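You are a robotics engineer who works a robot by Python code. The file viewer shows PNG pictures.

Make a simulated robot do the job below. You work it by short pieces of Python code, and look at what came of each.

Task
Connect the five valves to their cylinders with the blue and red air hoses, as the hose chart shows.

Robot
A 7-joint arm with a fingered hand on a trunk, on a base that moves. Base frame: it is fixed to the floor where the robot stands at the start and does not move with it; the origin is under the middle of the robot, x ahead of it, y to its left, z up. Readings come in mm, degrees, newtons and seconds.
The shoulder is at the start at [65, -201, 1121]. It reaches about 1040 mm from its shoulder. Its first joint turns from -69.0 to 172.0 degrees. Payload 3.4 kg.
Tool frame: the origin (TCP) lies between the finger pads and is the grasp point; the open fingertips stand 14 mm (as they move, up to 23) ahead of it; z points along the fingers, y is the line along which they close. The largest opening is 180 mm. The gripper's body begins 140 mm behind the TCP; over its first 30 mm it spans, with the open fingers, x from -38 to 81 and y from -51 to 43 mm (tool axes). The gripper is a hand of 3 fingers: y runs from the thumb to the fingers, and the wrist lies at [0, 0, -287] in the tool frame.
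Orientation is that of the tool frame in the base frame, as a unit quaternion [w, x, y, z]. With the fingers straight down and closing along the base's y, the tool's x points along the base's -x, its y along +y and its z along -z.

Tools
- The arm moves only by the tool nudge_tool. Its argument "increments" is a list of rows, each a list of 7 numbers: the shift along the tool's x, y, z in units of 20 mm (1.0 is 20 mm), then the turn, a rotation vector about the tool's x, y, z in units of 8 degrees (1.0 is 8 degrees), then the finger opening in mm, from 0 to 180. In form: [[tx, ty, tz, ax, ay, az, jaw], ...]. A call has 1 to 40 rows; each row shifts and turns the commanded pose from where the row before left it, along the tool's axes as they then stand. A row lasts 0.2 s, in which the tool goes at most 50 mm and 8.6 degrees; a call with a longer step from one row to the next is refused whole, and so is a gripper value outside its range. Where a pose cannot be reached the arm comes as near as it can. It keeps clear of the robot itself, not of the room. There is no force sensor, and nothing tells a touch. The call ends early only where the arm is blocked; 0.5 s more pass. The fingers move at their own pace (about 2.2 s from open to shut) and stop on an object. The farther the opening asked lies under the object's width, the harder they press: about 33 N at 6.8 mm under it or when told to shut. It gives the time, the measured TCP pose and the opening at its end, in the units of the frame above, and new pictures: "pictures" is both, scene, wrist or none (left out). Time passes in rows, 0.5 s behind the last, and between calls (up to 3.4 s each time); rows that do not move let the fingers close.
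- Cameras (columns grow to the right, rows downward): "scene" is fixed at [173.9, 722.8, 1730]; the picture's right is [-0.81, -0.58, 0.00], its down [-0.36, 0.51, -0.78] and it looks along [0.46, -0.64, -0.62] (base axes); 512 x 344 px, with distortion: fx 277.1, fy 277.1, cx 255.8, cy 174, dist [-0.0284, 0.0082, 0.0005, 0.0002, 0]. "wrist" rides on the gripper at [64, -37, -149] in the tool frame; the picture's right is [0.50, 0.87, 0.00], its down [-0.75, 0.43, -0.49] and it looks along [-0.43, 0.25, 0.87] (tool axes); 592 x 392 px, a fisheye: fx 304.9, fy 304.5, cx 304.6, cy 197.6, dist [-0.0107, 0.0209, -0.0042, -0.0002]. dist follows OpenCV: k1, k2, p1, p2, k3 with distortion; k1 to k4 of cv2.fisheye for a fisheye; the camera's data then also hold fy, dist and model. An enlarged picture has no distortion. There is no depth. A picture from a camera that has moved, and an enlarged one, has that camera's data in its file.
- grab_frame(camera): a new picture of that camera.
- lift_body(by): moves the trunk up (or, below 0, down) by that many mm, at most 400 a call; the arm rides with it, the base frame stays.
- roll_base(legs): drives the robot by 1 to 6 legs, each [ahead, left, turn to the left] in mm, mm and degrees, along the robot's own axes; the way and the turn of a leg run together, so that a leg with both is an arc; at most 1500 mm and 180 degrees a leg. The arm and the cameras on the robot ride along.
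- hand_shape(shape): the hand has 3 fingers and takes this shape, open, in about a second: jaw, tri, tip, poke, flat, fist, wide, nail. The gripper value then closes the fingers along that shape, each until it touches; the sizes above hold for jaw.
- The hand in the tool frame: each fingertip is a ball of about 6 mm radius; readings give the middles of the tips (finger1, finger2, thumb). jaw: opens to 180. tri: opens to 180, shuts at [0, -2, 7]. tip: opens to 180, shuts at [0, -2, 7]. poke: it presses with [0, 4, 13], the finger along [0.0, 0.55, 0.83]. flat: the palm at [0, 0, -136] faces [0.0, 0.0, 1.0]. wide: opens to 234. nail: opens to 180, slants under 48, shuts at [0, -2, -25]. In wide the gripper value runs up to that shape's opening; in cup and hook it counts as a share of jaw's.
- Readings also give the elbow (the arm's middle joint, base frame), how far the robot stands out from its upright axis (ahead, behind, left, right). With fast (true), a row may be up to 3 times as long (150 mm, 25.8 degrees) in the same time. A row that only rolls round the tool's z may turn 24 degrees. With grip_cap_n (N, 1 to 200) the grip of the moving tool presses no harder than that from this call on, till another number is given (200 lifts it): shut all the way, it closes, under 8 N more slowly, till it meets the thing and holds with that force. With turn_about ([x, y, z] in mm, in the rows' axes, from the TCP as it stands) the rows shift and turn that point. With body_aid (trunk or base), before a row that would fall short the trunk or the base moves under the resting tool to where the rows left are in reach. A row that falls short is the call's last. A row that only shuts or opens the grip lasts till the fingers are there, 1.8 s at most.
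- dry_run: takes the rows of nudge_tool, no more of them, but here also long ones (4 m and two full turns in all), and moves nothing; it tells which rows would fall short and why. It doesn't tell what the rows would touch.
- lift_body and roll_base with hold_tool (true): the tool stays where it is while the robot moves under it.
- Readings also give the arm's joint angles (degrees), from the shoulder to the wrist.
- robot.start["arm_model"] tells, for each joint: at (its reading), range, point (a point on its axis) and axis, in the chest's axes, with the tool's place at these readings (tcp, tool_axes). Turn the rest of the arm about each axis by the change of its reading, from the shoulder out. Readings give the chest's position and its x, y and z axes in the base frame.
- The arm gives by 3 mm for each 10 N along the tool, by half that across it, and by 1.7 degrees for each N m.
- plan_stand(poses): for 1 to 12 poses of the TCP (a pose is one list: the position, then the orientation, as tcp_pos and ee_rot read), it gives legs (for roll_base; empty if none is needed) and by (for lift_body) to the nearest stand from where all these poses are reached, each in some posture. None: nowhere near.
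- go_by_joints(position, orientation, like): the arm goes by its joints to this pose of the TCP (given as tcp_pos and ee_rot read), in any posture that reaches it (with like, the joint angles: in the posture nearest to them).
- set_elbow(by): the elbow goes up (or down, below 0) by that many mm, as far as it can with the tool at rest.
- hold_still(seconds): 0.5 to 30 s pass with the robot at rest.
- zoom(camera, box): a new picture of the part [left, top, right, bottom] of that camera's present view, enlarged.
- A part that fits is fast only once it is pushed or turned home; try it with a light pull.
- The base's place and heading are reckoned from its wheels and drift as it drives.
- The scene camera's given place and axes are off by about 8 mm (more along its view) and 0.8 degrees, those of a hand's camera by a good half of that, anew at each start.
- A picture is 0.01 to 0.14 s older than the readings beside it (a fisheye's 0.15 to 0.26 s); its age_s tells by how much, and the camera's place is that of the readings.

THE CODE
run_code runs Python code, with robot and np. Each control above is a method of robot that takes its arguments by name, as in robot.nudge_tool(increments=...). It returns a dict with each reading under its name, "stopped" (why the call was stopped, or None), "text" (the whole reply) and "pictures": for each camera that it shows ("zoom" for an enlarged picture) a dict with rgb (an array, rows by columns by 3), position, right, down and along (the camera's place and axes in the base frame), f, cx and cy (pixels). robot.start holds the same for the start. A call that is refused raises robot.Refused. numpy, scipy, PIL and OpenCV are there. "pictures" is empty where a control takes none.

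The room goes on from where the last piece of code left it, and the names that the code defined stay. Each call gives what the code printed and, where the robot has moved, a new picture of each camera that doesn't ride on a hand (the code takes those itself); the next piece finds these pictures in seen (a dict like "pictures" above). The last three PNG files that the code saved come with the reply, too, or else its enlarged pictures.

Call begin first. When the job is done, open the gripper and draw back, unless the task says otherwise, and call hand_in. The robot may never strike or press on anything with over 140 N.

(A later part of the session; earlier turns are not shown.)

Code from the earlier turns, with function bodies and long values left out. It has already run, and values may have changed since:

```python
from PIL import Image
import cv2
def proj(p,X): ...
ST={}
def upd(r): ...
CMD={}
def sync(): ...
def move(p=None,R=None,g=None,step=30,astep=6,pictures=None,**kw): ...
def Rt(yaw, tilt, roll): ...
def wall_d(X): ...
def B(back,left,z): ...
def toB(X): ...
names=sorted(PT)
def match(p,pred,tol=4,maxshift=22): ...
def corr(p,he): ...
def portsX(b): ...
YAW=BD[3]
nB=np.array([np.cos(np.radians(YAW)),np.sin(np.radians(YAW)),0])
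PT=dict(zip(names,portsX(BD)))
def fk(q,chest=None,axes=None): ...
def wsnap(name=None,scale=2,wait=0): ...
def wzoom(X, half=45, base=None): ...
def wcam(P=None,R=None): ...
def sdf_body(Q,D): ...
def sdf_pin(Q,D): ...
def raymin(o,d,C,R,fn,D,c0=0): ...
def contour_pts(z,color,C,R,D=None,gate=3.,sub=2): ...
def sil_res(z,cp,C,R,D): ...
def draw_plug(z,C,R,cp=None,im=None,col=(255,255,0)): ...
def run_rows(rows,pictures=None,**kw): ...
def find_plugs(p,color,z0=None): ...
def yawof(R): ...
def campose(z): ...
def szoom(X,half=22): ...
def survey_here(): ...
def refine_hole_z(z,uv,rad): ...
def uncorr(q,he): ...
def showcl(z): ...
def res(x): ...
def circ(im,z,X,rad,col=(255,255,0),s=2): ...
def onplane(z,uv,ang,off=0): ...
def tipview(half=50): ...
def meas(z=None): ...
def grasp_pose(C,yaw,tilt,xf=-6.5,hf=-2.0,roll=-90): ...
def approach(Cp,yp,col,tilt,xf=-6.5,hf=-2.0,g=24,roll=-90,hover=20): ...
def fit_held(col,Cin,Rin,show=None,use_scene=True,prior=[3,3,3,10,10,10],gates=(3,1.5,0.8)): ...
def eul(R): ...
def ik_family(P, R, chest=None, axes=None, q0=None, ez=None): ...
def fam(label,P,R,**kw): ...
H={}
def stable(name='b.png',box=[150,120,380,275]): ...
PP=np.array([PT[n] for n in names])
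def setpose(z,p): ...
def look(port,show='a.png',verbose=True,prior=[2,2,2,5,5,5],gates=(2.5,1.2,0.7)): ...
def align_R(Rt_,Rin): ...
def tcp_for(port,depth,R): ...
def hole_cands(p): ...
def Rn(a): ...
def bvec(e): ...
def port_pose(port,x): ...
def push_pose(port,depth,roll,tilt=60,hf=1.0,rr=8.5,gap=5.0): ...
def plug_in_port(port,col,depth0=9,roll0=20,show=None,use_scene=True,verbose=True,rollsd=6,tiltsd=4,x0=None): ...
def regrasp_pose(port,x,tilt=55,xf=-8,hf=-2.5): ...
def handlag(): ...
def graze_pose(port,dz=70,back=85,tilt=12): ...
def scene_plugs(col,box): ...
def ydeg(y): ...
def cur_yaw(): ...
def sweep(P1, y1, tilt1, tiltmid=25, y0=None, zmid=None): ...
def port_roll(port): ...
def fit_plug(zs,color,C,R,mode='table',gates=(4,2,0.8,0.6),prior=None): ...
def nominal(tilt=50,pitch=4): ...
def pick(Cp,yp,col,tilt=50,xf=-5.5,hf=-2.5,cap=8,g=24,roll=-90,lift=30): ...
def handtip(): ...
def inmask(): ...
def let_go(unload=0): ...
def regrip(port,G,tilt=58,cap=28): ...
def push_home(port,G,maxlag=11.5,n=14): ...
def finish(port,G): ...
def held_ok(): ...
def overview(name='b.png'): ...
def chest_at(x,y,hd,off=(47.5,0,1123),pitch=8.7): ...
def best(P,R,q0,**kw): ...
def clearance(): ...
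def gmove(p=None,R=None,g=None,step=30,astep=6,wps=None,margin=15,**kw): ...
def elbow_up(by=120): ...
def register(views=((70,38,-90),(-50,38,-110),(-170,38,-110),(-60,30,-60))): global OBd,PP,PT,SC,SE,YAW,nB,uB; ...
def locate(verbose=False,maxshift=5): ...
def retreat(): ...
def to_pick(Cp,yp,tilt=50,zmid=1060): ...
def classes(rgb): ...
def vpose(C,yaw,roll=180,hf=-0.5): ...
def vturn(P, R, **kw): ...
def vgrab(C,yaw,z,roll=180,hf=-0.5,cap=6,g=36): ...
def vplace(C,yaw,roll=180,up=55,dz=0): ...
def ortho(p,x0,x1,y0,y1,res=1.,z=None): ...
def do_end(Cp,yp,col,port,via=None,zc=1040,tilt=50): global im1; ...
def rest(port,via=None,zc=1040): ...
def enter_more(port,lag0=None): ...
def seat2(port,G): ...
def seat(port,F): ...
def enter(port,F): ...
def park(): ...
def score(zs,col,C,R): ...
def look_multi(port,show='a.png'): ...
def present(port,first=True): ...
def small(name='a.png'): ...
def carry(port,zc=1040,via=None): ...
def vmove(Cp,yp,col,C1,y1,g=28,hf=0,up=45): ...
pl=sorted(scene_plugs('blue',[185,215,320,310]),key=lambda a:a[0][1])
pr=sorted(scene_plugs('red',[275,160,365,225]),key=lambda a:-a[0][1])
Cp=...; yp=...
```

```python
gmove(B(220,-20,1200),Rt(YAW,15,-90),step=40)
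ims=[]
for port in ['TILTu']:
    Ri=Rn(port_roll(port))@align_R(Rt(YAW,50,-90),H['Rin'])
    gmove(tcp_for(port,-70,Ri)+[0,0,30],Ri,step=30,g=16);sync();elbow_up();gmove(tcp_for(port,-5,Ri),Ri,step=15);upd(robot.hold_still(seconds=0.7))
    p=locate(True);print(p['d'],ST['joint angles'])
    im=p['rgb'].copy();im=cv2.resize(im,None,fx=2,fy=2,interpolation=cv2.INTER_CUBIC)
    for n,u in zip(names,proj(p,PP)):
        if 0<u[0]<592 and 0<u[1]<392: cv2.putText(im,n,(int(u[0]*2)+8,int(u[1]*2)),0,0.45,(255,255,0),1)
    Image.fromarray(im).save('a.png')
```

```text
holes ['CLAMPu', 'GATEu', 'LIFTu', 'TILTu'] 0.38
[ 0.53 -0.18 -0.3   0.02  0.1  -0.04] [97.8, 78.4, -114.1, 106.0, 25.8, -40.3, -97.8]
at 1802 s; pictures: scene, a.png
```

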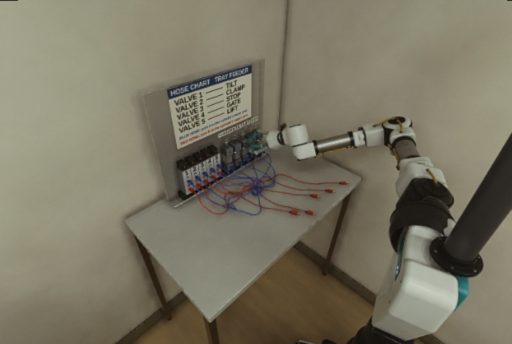

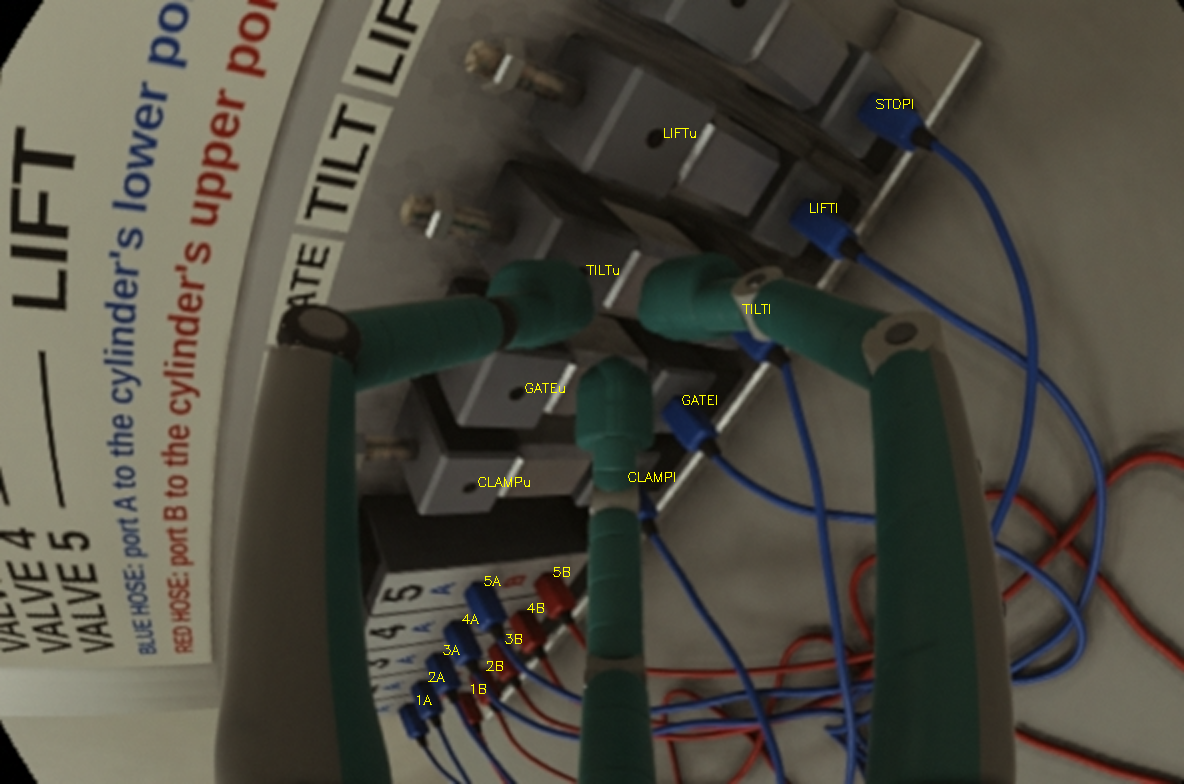

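```python
REF0=p
gmove(CMD['p']+bvec([-50,0,30]),step=20,g=24);gmove(B(220,-60,1120),Rt(YAW,20,-90),step=40)
Cp,yp=pr[1];print(Cp,yp)
to_pick(Cp+[1,0,0],yp-1.0,50);F=pick(Cp+[1,0,0],yp-1.0,'red',tilt=50);im1=np.array(Image.open('a.png'));print(held_ok());overview()
```

```text
[446.4  -82.91 889.5 ] -158.95358563926007
over plug [115.6, 46.3, -136.9, 100.7, 125.9, -103.1, 27.2] 244
plug [448.52 -85.11 889.5 ] -164.7 0.11 [(136, 48)]
closed [-0.84  0.16 -1.15] 17.7 [[11.3, 5.4, 7.0], [-11.4, 4.2, 6.0], [-0.2, -8.0, 5.3]]
held 16.4 [[11.3, 5.4, 7.0], [-10.6, 5.2, 6.1], [-0.2, -8.0, 5.3]] [-0.4   1.67 14.59] [-166.26    3.68   -0.16] 0.19 [(72, 0)]
True
at 1829 s; pictures: scene, a.png, b.png
```

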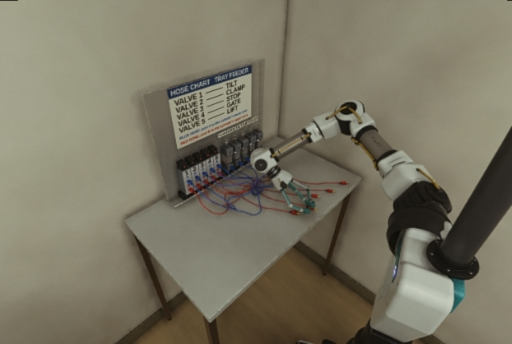

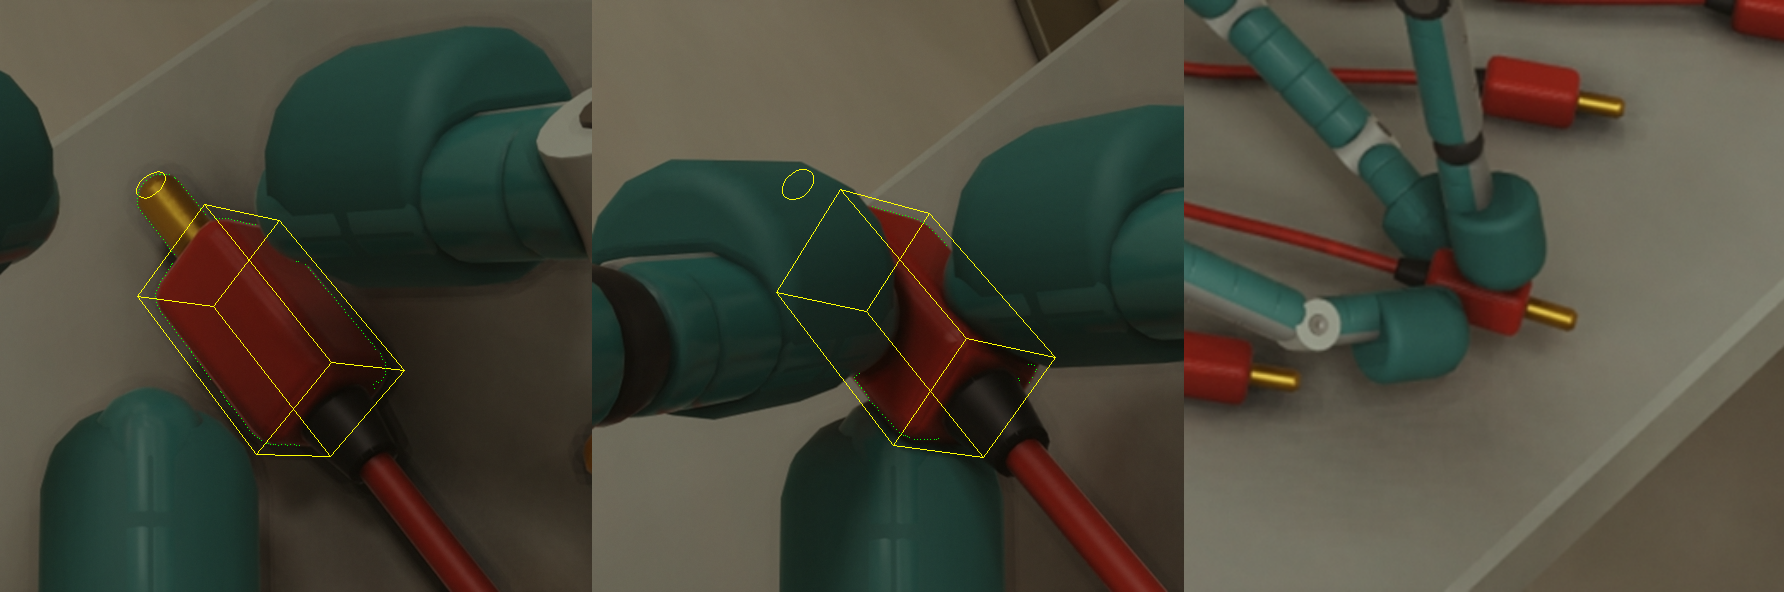

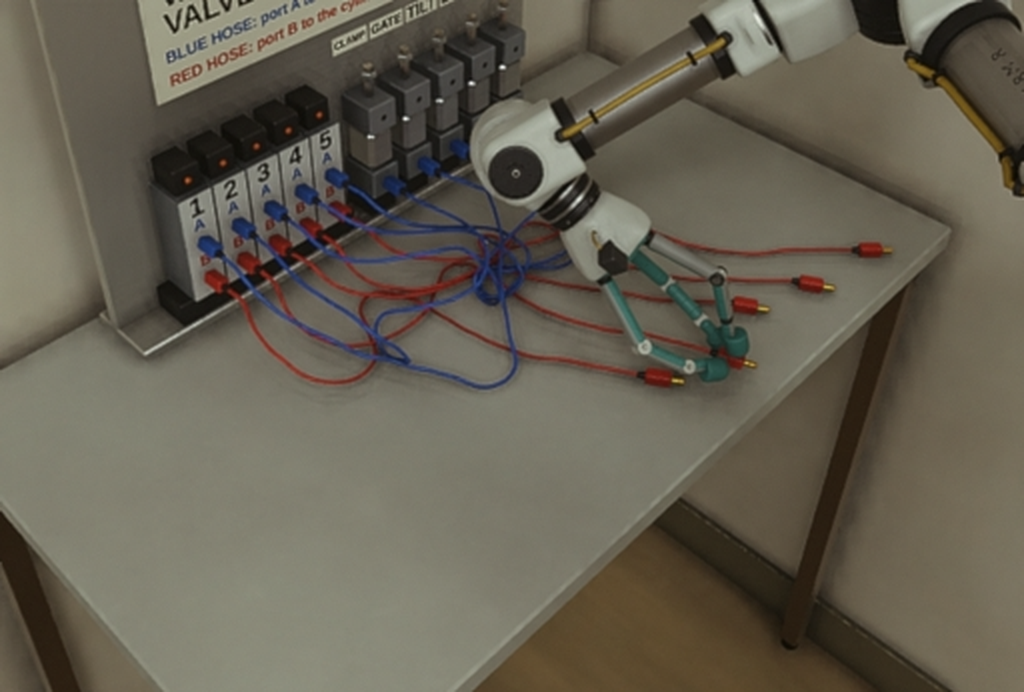

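```python
carry('CLAMPu',1030);print(held_ok());overview()
```

```text
carried [122.1, 67.1, -123.7, 116.7, 60.6, -65.1, -107.2] [[11.5, 5.7, 5.9], [-10.8, 5.8, 5.9], [0.1, -8.8, 5.1]]
True
at 1841 s; pictures: scene, b.png
```

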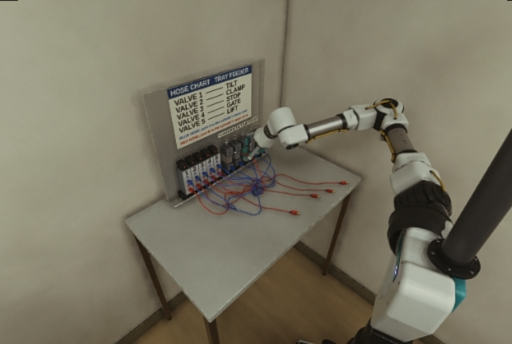

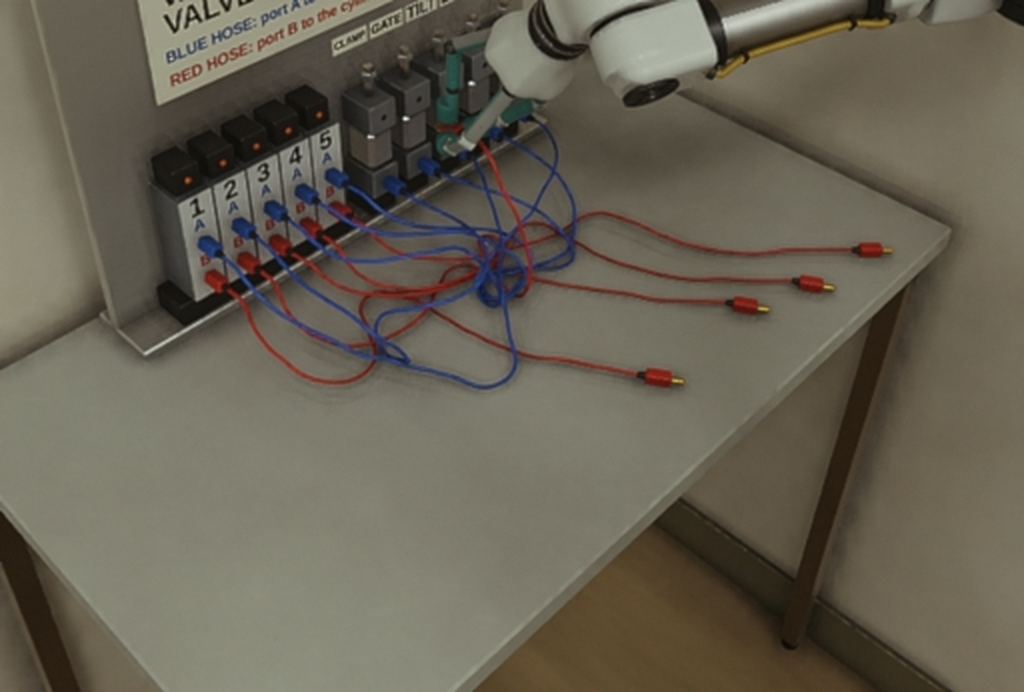

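```python
def rest2(port):
    F=present(port);print('d',F['p']['d']);G=seat(port,F);retreat()
    a=np.hstack([im1[:,600:1184],F['ims'][1][:,150:700],G['ims'][0],G['ims'][1][:,150:700]]);Image.fromarray(cv2.resize(a,None,fx=0.6,fy=0.6,interpolation=cv2.INTER_AREA)).save('a.png')
rest2('CLAMPu');park();overview()
```

```text
holes ['CLAMPu', 'GATEu'] 0.05
in hand [-1.31  2.3  15.8 ] [-1.8   1.28 -0.68] 92
holes ['CLAMPu', 'GATEu'] 0.05
tip in/left/up [-14.78  -0.54   2.26] ang left/up [-2.61  5.29] Cin [-1.35  2.37 15.87] 0.23 [(46, 0), (10, 20)] holes 2
holes ['CLAMPu', 'GATEu'] 0.03
in hand [-0.72  1.22 15.22] [-0.82  5.38 -0.64] 88
holes ['CLAMPu', 'GATEu'] 0.03
tip in/left/up [-14.19   0.11  -1.69] ang left/up [ 0.83 -3.21] Cin [-0.95  1.38 15.67] 0.27 [(47, 0), (9, 21)] holes 2
d [ 0.71  0.37 -0.14 -0.04  0.03  0.02]
holes ['CLAMPu', 'GATEu'] 0.22
tip in/left/up [-5.18  0.85 -0.68] ang left/up [ 0.35 -2.18] Cin [-1.43  2.06 16.79] 0.2 [(43, 0), (11, 20)] holes 2
mouth [-2.43 -0.07 -0.43] 2
  hand [-1.46  0.27 -0.78] lag -1.2 chg 686
  hand [ 0.21  0.51 -0.18] lag -1.8 chg 1720
  hand [ 2.59 -0.32  0.  ] lag -1.6 chg 2244
  hand [ 4.27 -0.11 -0.08] lag -2.1 chg 3290
  hand [ 4.99 -0.15 -0.21] lag -3.6 chg 4336
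  hand [ 6.32 -0.19  1.12] lag -4.4 chg 5149
CLAMPu depth 4.7 roll 7 pitch 0.6 yaw -1.5 rms 0.17 [50, 4] holes 1
  hand [8.39 0.82 1.03] lag -1.1
CLAMPu depth 6.4 roll 7 pitch 1.6 yaw -2.6 rms 0.28 [51, 6] holes 1
CLAMPu depth 5.6 roll 4 pitch -1.3 yaw 0.2 rms 0.31 [142, 20] holes 1
regrip 11.3 [[9.5, 5.5, 7.2], [-10.8, 4.5, 7.4], [0.1, -4.6, 4.3]]
CLAMPu depth 6.7 roll 5 pitch -6.3 yaw -2.9 rms 0.32 [26, 7] holes 1
  depth 6.7 pitch -7.5 yaw -3.9 | hand 6.9 lag -0.2 [24, 5] 1
  depth 6.6 pitch -5.9 yaw 0.4 | hand 7.0 lag 2.0 [25, 4] 1
  depth 7.8 pitch -4.0 yaw 2.7 | hand 8.5 lag 2.6 [15, 7] 1
  depth 8.2 pitch -2.9 yaw 2.7 | hand 10.0 lag 3.3 [25, 6] 1
  depth 9.1 pitch -2.0 yaw -1.3 | hand 10.8 lag 4.7 [26, 8] 1
  depth 9.1 pitch -0.8 yaw -1.2 | hand 11.3 lag 5.7 [27, 10] 1
  depth 9.2 pitch -1.1 yaw -1.0 | hand 11.6 lag 7.0 [27, 12] 1
  depth 12.9 pitch -4.1 yaw -3.4 | hand 14.2 lag 5.9 [26, 8] 1
  depth 13.3 pitch -2.7 yaw -2.5 | hand 15.7 lag 5.9 [20, 10] 1
  depth 13.4 pitch -4.1 yaw -3.8 | hand 16.0 lag 7.1 [23, 9] 1
pull: hand gave 0.6, lag 2.3
CLAMPu depth 11.9 roll 3 pitch 1.4 yaw -0.2 rms 0.24 [116, 24] holes 1
at 1889 s; pictures: scene, a.png, b.png
```

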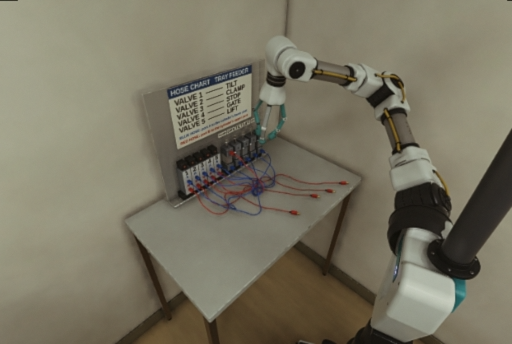

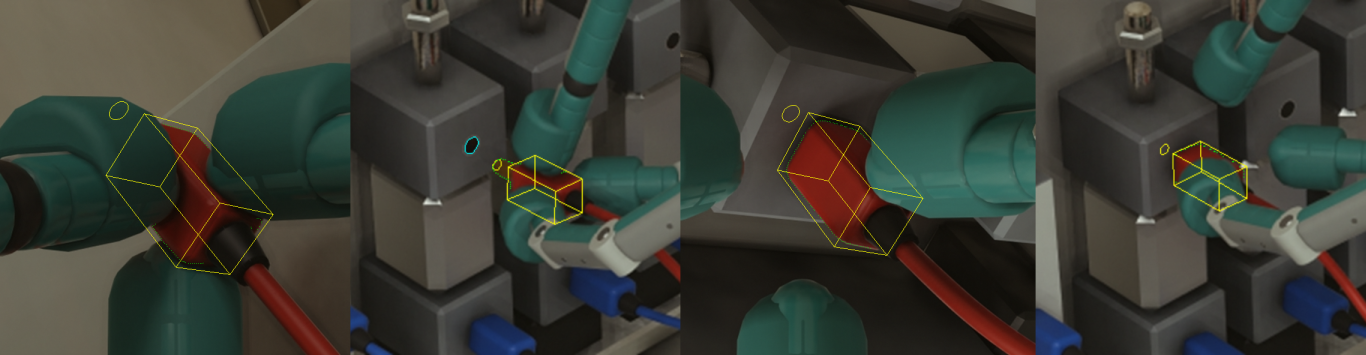

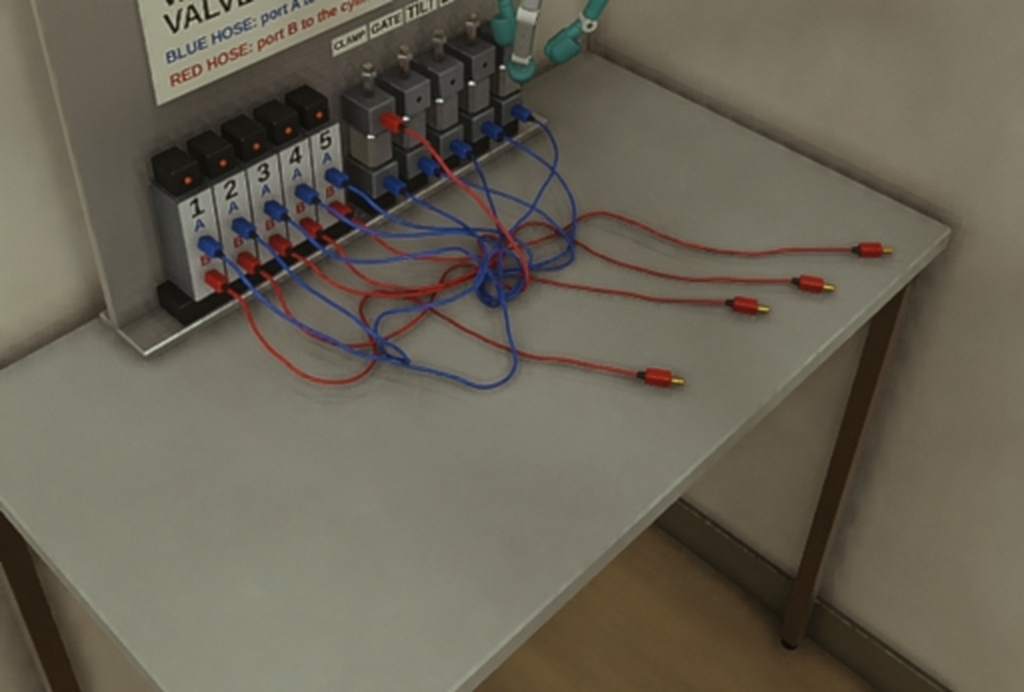

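```python
def red_at(xy,tol=15):
    pr=scene_plugs('red',[275,160,365,225]);print([(np.round(c[:2]),round(y)) for c,y in pr])
    c,y=min(pr,key=lambda a:np.hypot(*(a[0][:2]-xy)));assert np.hypot(*(c[:2]-xy))<tol;return c,y
Cp,yp=red_at(np.array([435,-263]))
gmove(B(240,-80,1140),Rt(YAW,15,-90),step=40)
Cp=Cp+[2,-2,0];yp-=4
to_pick(Cp,yp,50);F=pick(Cp,yp,'red',tilt=50);im1=np.array(Image.open('a.png'));print(held_ok());overview()
```

```text
[(array([ 403., -358.]), -138), (array([ 435., -263.]), -154), (array([ 477., -190.]), -154), (array([500., -43.]), -151)]
over plug [115.2, 64.5, -136.3, 95.6, 105.6, -113.3, 9.6] 148
plug [ 436.82 -267.31  889.5 ] -160.3 0.07 [(112, 46)]
closed [ 1.14 -0.98 -0.2 ] 14.2 [[10.9, 4.7, 6.7], [-12.3, 5.1, 5.7], [-0.1, -6.9, 4.7]]
held 13.5 [[10.9, 4.7, 6.7], [-11.2, 6.7, 5.8], [-0.1, -6.9, 4.7]] [-1.2   2.16 14.57] [-156.66    3.72    0.33] 0.2 [(47, 0)]
True
at 1914 s; pictures: scene, a.png, b.png
```

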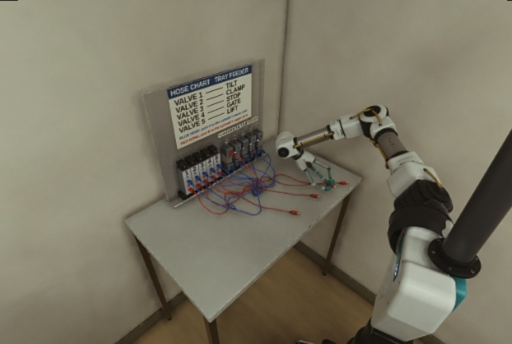

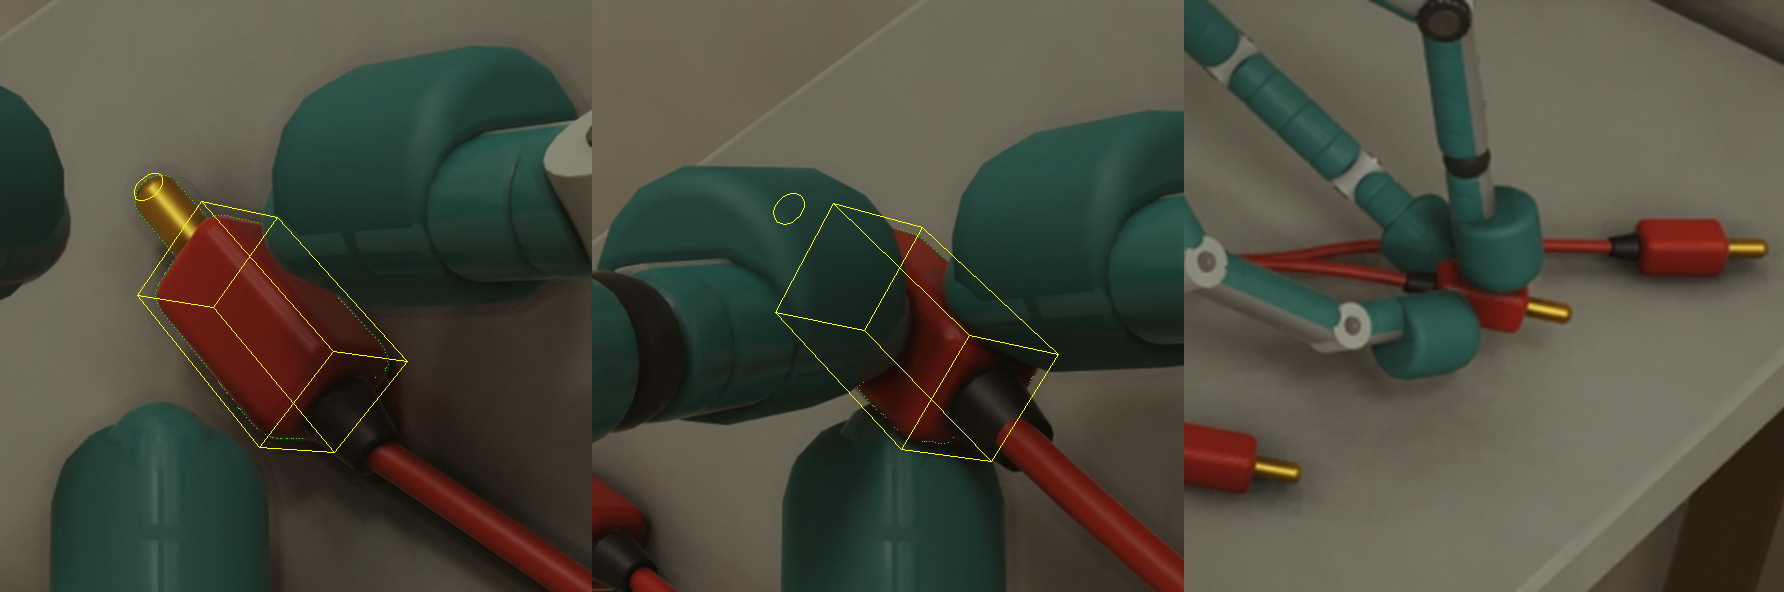

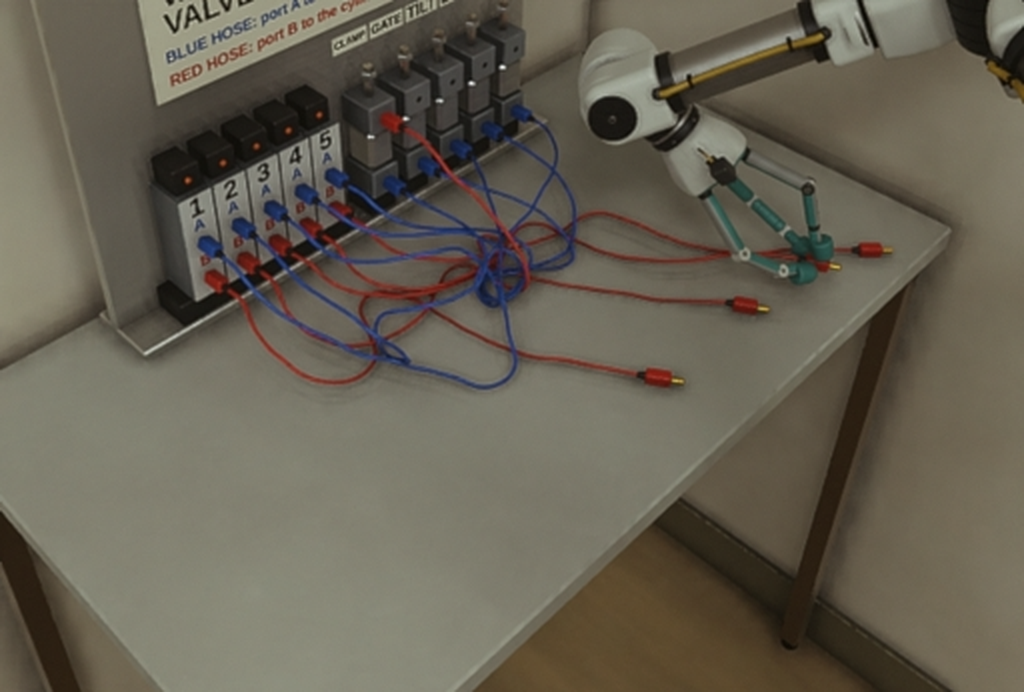

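```python
carry('GATEu',1030);print(held_ok());overview()
```

```text
carried [123.6, 72.9, -123.4, 115.5, 62.3, -64.0, -115.2] [[11.2, 7.3, 6.3], [-10.9, 6.6, 5.9], [-0.1, -6.9, 6.7]]
True
at 1931 s; pictures: scene, b.png
```

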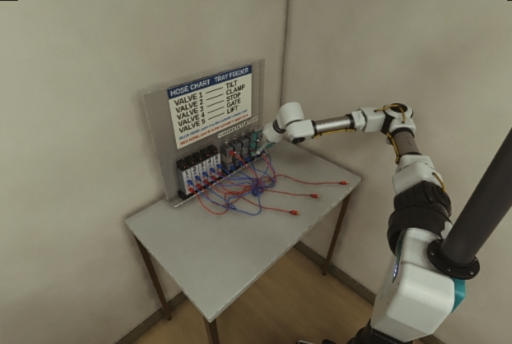

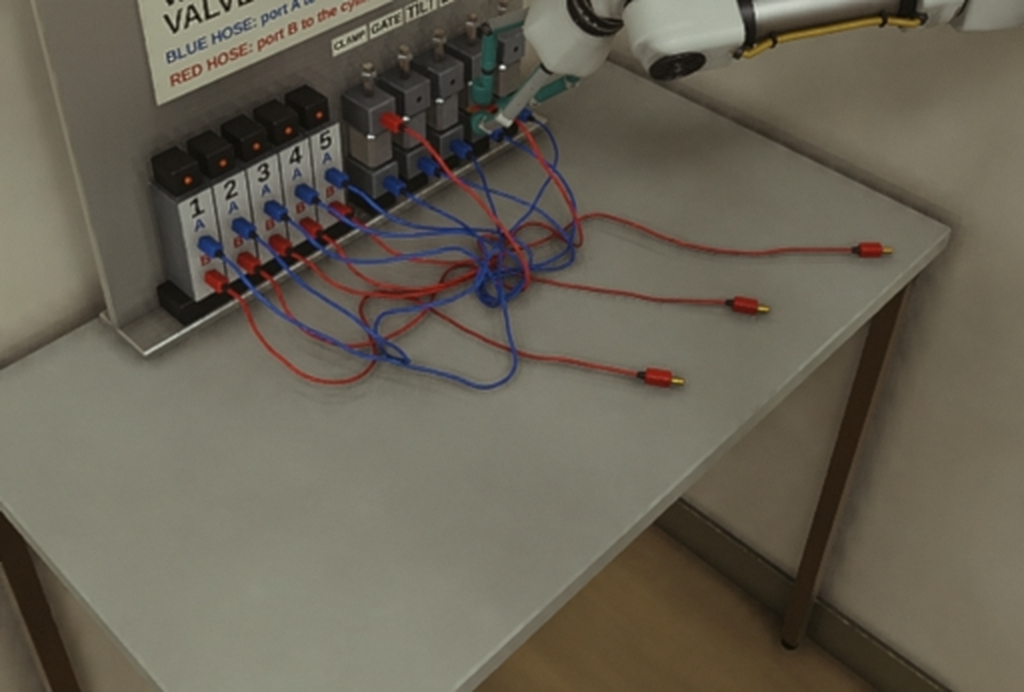

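```python
rest2('GATEu');park();overview()
```

```text
holes ['GATEu', 'TILTu'] 0.02
in hand [-1.48  2.77 16.55] [0.37 6.04 0.14] 103
holes ['GATEu', 'TILTu'] 0.02
tip in/left/up [-15.07   3.38  -1.22] ang left/up [-0.04  2.09] Cin [-1.57  3.22 16.71] 0.28 [(50, 0), (10, 22)] holes 2
d [ 1.65  1.18  0.1  -0.03  0.06  0.  ]
holes ['TILTu'] 0.01
tip in/left/up [-4.44 -0.27 -0.08] ang left/up [-0.16  0.21] Cin [-1.75  3.2  17.09] 0.21 [(41, 0), (8, 20)] holes 1
mouth [-1.88 -0.26 -0.35] 2
  hand [-0.58 -0.36 -0.73] lag -0.9 chg 545
  hand [ 2.87 -0.37  0.91] lag 0.4 chg 1023
  hand [ 2.91 -0.06 -0.46] lag -1.8 chg 1007
  hand [ 5.16  0.13 -0.75] lag -1.7 chg 1863
  hand [ 6.74  0.07 -0.61] lag -2.4 chg 2547
  hand [ 7.84 -0.26 -0.07] lag -3.5 chg 2517
GATEu depth 7.0 roll 4 pitch -2.5 yaw -0.8 rms 0.24 [48, 5] holes 1
GATEu depth 5.0 roll 2 pitch 1.8 yaw 1.8 rms 0.28 [139, 20] holes 1
regrip 10.9 [[9.2, 4.3, 7.0], [-11.0, 5.3, 7.1], [-0.1, -6.2, 5.3]]
GATEu depth 6.6 roll 2 pitch -4.4 yaw -2.1 rms 0.26 [30, 8] holes 1
  depth 6.8 pitch -1.6 yaw 0.9 | hand 7.2 lag -0.6 [23, 7] 1
  depth 6.9 pitch -5.3 yaw 1.5 | hand 7.8 lag 1.0 [25, 6] 1
  depth 6.9 pitch -2.3 yaw -0.9 | hand 8.5 lag 2.5 [24, 6] 1
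  depth 8.0 pitch -3.3 yaw -1.6 | hand 9.1 lag 4.0 [25, 5] 1
  depth 8.7 pitch -1.7 yaw -1.7 | hand 10.6 lag 4.1 [24, 7] 1
  depth 8.8 pitch -1.2 yaw -1.1 | hand 10.8 lag 5.4 [26, 8] 1
  depth 9.0 pitch -0.5 yaw -0.8 | hand 11.5 lag 6.2 [27, 9] 1
  depth 9.4 pitch -0.5 yaw -0.9 | hand 12.3 lag 6.8 [23, 10] 1
  depth 13.2 pitch -2.8 yaw -2.3 | hand 15.7 lag 5.0 [23, 11] 1
  depth 12.8 pitch 0.9 yaw -0.7 | hand 15.9 lag 6.2 [18, 9] 1
  depth 13.2 pitch -2.9 yaw -2.6 | hand 16.4 lag 7.3 [23, 13] 1
pull: hand gave 0.9, lag 1.8
GATEu depth 13.1 roll 2 pitch 0.9 yaw -0.2 rms 0.28 [124, 29] holes 1
at 1979 s; pictures: scene, a.png, b.png
```

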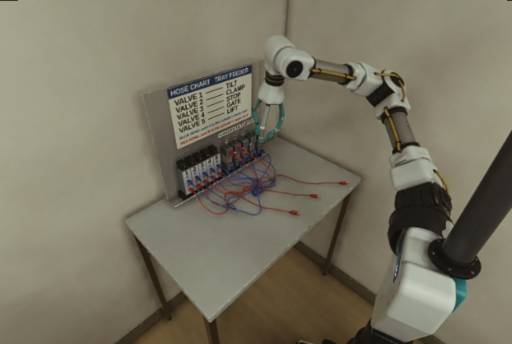

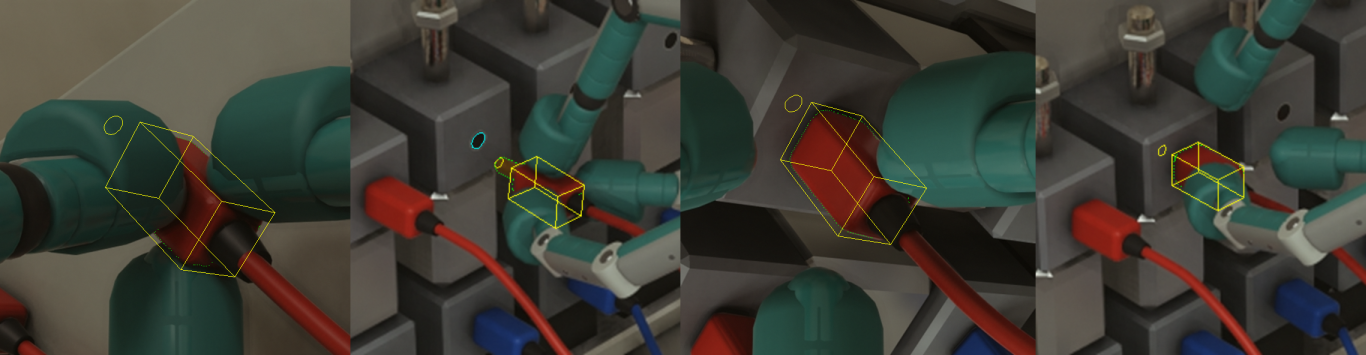

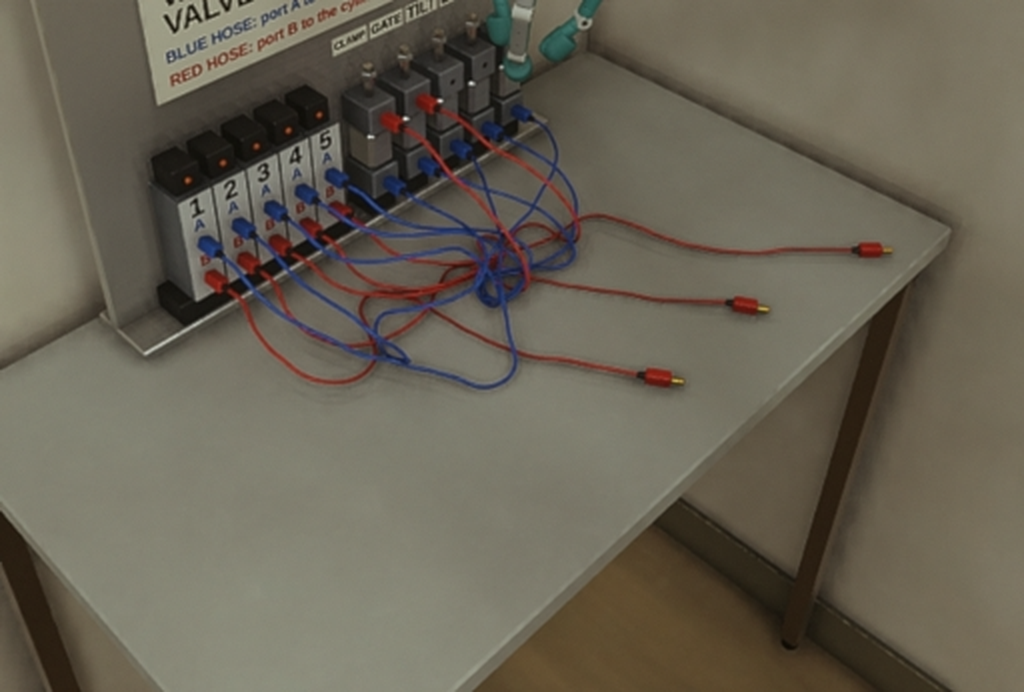

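```python
Cp,yp=red_at(np.array([500,-43]))
gmove(B(240,-40,1140),Rt(YAW,15,-90),step=40)
Cp=Cp+[3,-1,0];yp-=4
to_pick(Cp,yp,50);F=pick(Cp,yp,'red',tilt=50);im1=np.array(Image.open('a.png'));assert held_ok()
carry('TILTu',1040);print(held_ok());overview()
```

```text
[(array([ 403., -358.]), -138), (array([ 477., -190.]), -154), (array([500., -43.]), -151)]
over plug [111.9, 34.5, -135.9, 89.4, 128.4, -104.2, 21.1] 319
plug [502.75 -45.86 889.5 ] -156.5 0.11 [(122, 45)]
closed [ 0.89 -0.06  0.35] 16.0 [[10.9, 4.0, 6.3], [-11.3, 4.2, 5.6], [-0.3, -8.1, 5.1]]
held 17.0 [[10.9, 6.0, 6.1], [-11.5, 5.4, 6.2], [-0.3, -8.1, 5.1]] [ 0.12  1.01 15.12] [-156.84    4.91   -0.47] 0.17 [(56, 0)]
carried [122.1, 79.0, -119.9, 113.8, 63.5, -63.8, -123.1] [[10.9, 6.0, 6.1], [-11.5, 5.4, 6.2], [0.5, -9.5, 4.9]]
True
at 2009 s; pictures: scene, a.png, b.png
```

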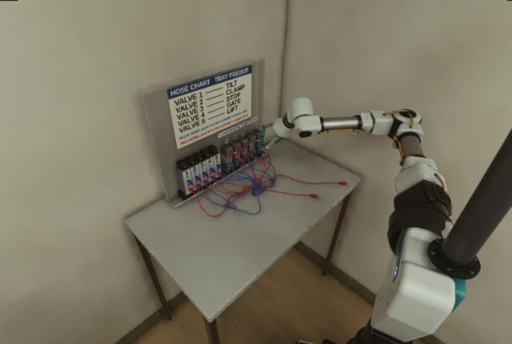

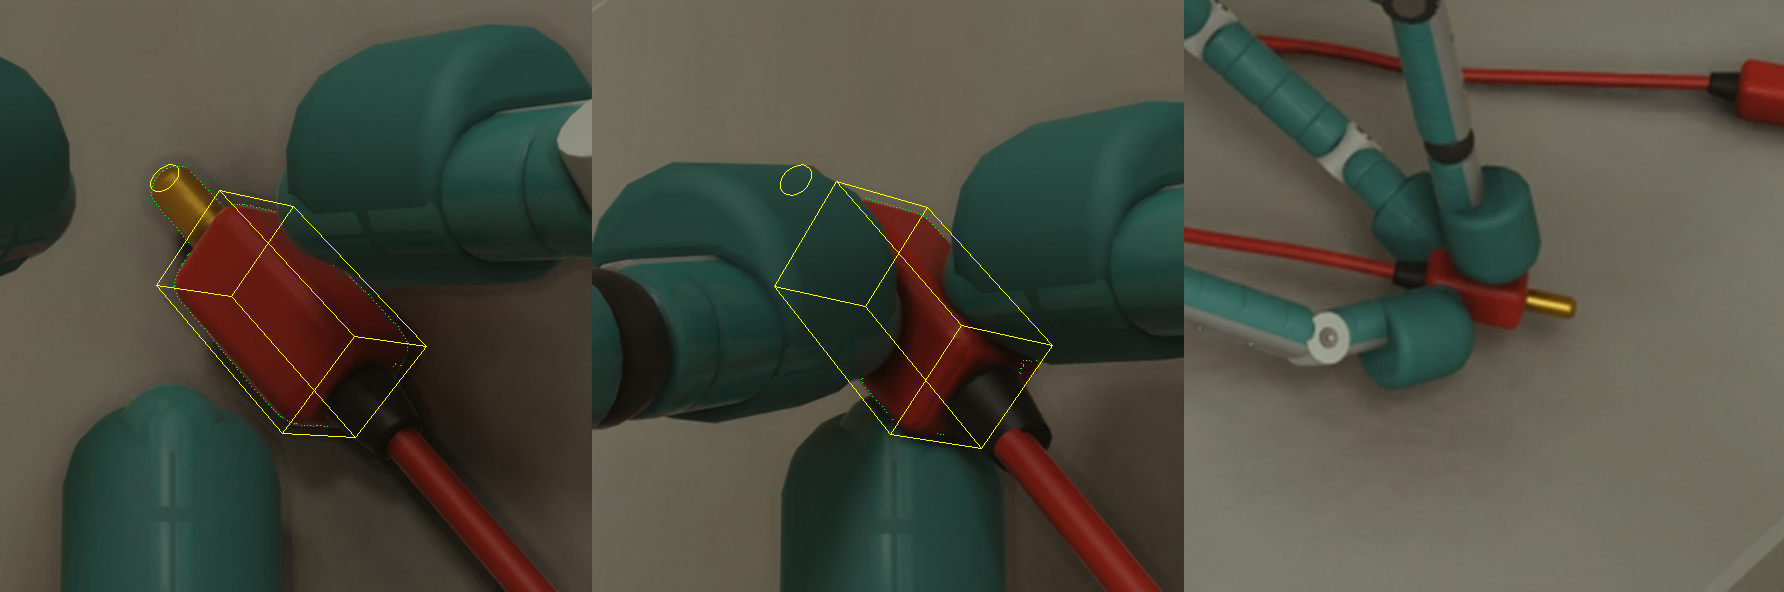

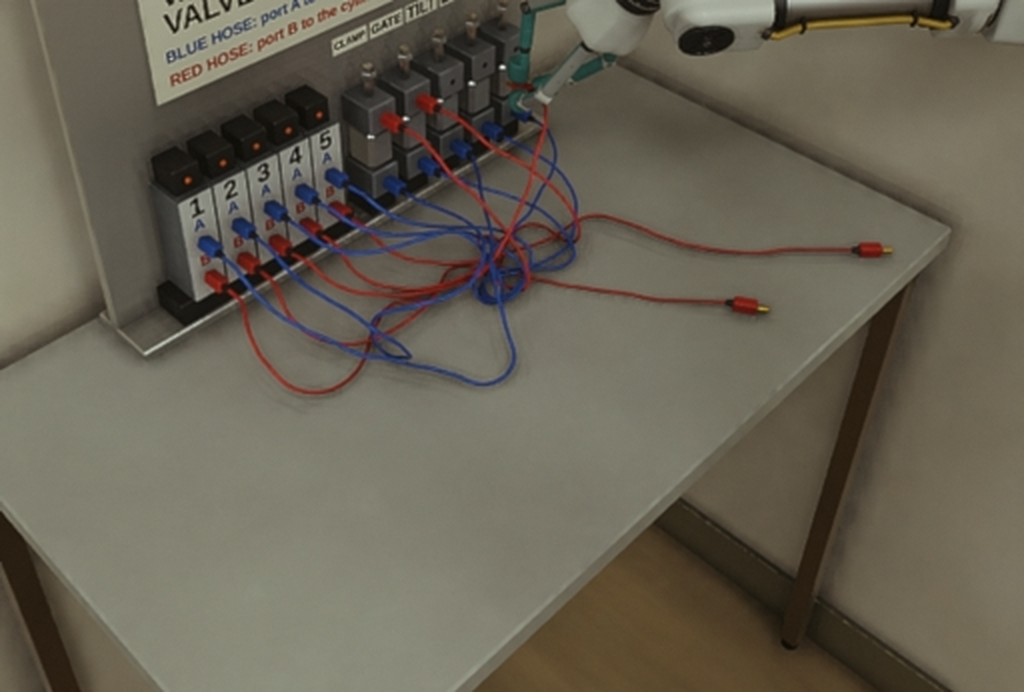

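```python
rest2('TILTu');park();overview()
```

```text
holes ['LIFTu', 'TILTu'] 0.05
in hand [ 0.07  1.68 15.87] [-3.95 -3.73 -0.62] 97
holes ['LIFTu', 'TILTu'] 0.04
tip in/left/up [-15.53  -0.53   5.2 ] ang left/up [-4.59 10.76] Cin [-0.    1.76 16.02] 0.25 [(46, 15), (10, 17)] holes 2
holes ['LIFTu', 'TILTu'] 0.04
in hand [-0.05  1.48 16.15] [-5.1  -5.08 -0.42] 119
holes ['LIFTu', 'TILTu'] 0.03
tip in/left/up [-12.58   0.07  -0.61] ang left/up [-1.51  0.98] Cin [-0.13  1.5  16.36] 0.24 [(47, 20), (6, 19)] holes 2
d [ 0.18  0.45 -0.72 -0.01  0.    0.02]
holes ['LIFTu'] 0.01
tip in/left/up [-4.82 -0.86 -0.88] ang left/up [-0.47 -1.46] Cin [ 0.02  1.61 16.51] 0.19 [(45, 19), (8, 19)] holes 1
mouth [-2.93 -0.29 -0.37] 1
  hand [-1.91  0.01  0.38] lag -1.2 chg 911
  hand [0.43 0.11 0.22] lag -1.1 chg 2443
  hand [2.01 0.1  0.26] lag -1.6 chg 5572
TILTu depth 0.9 roll 6 pitch -3.3 yaw -3.4 rms 0.19 [50, 3] holes 1
Traceback (most recent call last):
  File "code127", line 2, in <module>
    rest2('TILTu');park();overview()
    ~~~~~^^^^^^^^^
  File "code122", line 3, in rest2
    F=present(port);print('d',F['p']['d']);G=seat(port,F);retreat()
                                             ~~~~^^^^^^^^
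  File "code91", line 17, in seat
    return seat2(port,G)
  File "code91", line 9, in seat2
    if G['x'][0]<4.5: raise RuntimeError('not entered')
                      ^^^^^^^^^^^^^^^^^^^^^^^^^^^^^^^^^
RuntimeError: not entered
at 2033 s; pictures: scene, a.png
```

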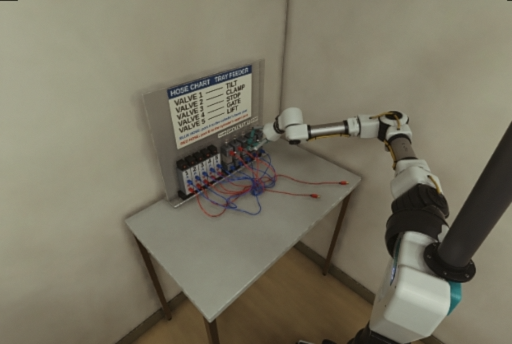

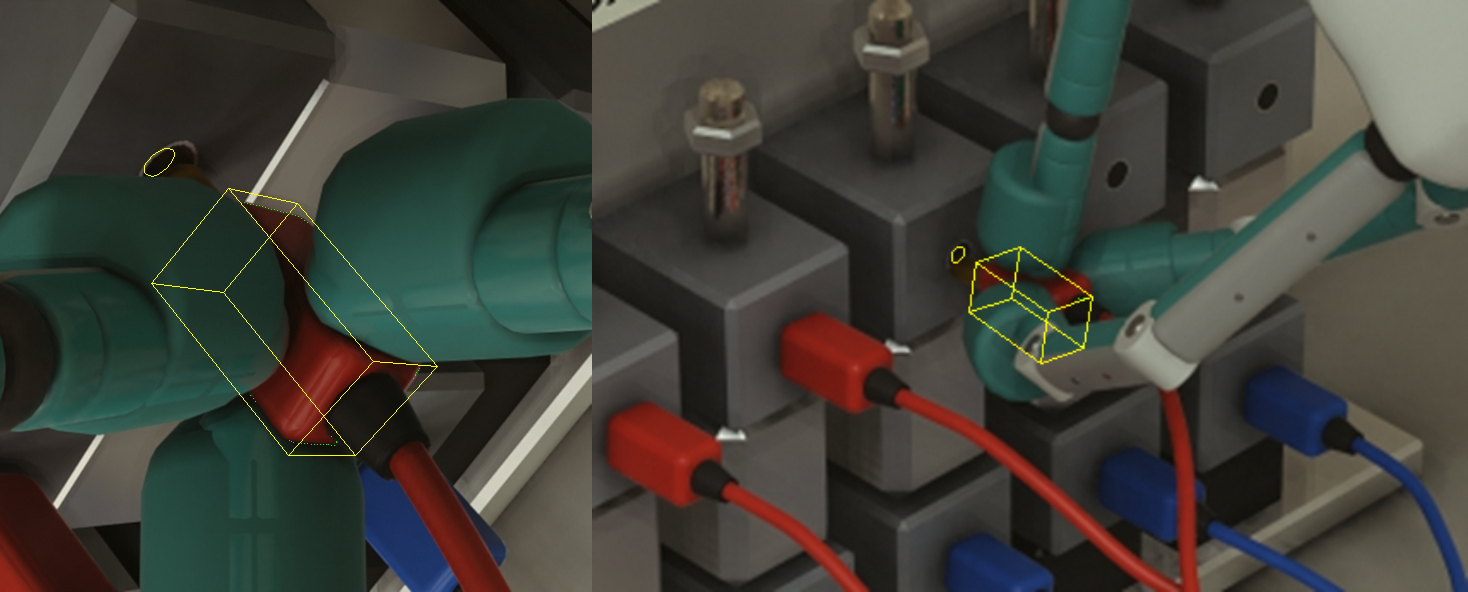

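```python
print(H['Cin'],ST['fingertips'])
F=look('TILTu',prior=[2,2,2,3,3,3],gates=(1.5,0.7))
zs=szoom(PT['TILTu']-8*nB,6);zw=wzoom(PT['TILTu'],25)
Image.fromarray(np.hstack([zw['rgb'],cv2.resize(zs['rgb'],(876,592))])).save('b.png')
```

```text
[-0.05  1.55 16.44] [[11.1, 5.0, 6.2], [-11.4, 5.4, 6.2], [0.2, -5.9, 3.9]]
holes ['LIFTu'] 0.01
tip in/left/up [ 0.88  0.51 -1.33] ang left/up [-1.67 -1.72] Cin [-0.62  3.09 16.38] 0.32 [(38, 35), (5, 7)] holes 1
at 2033 s; pictures: a.png, b.png
```

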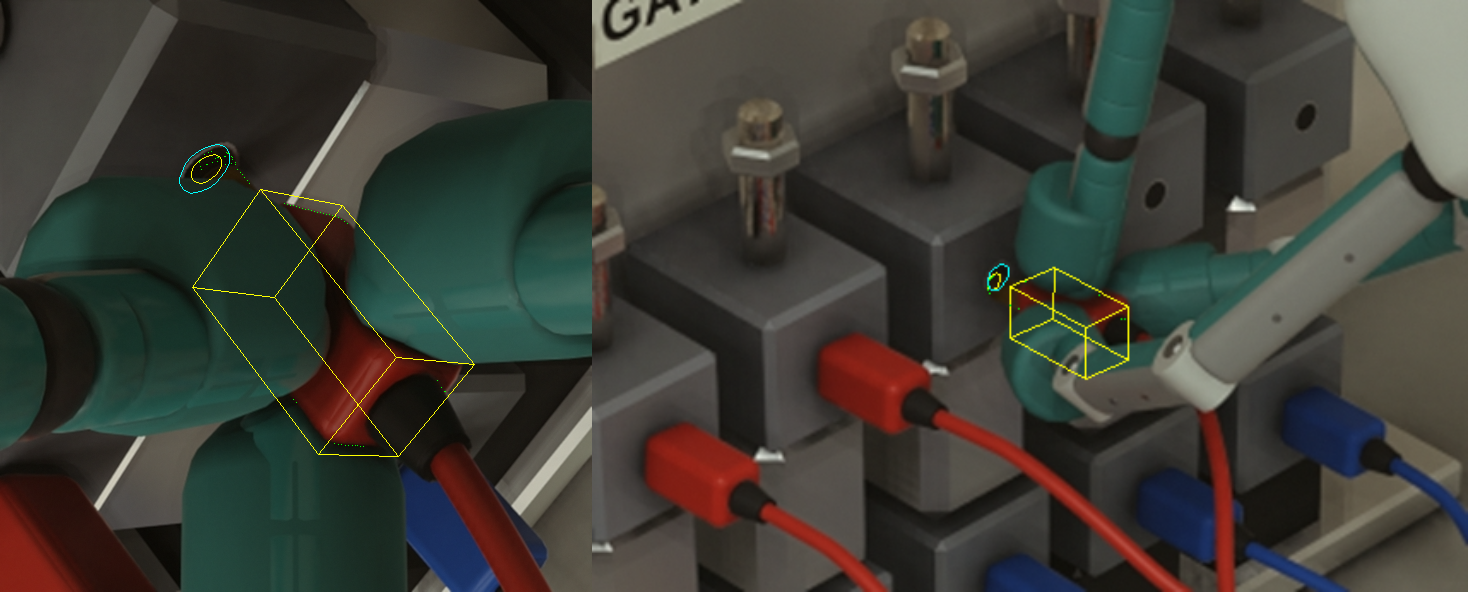

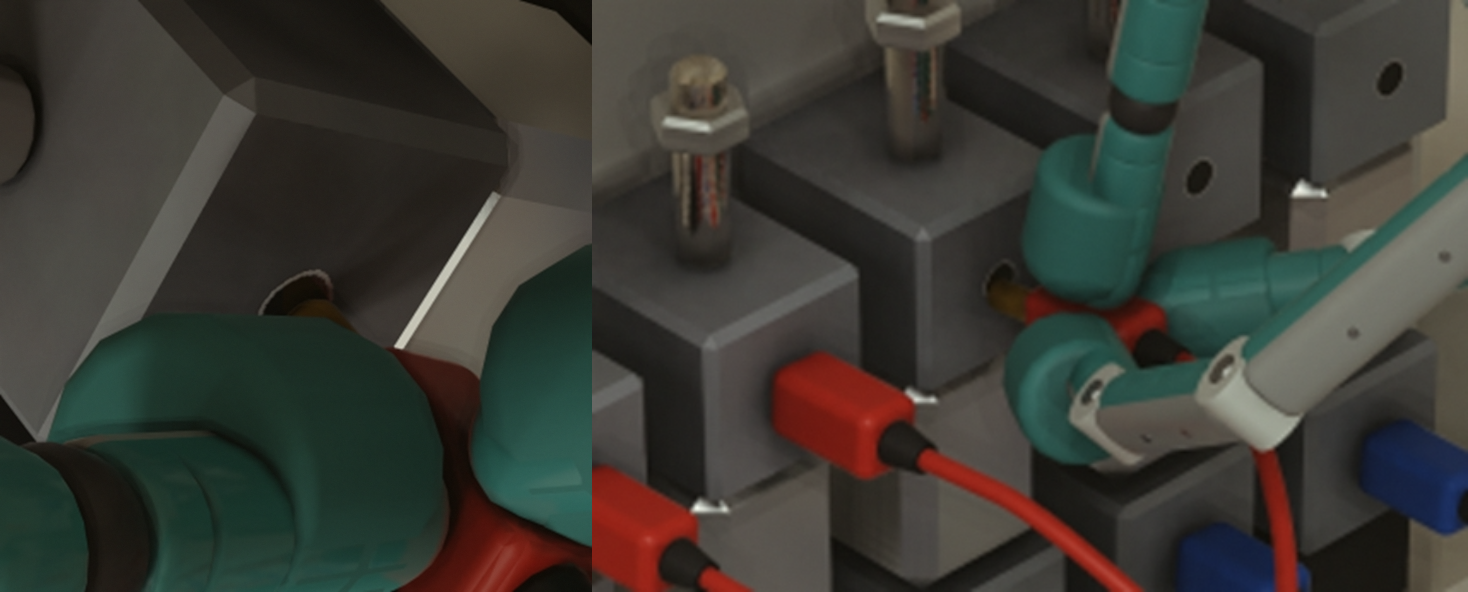

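```python
move(CMD['p']+bvec([-6,0,0]),step=3);move(CMD['p']+bvec([-7,0,0.5]),step=5);upd(robot.hold_still(seconds=0.6))
H['Cin'],H['Rin']=F['Cin'],F['Rin']
F=look('TILTu',prior=[2,2,2,3,4,3],gates=(2,1.2,0.7));print(ST['fingertips'],eul(Rt(0,50,-90)@F['Rin']))
```

```text
holes ['LIFTu', 'TILTu'] 0.06
tip in/left/up [-10.89   1.    -1.16] ang left/up [ 0.74 -1.87] Cin [-0.36  3.33 17.03] 0.21 [(44, 16), (2, 20)] holes 2
[[11.3, 3.8, 6.0], [-10.6, 3.8, 5.8], [0.2, -5.9, 3.9]] [-3.28 -2.42 -0.49]
at 2035 s; pictures: scene, a.png
```

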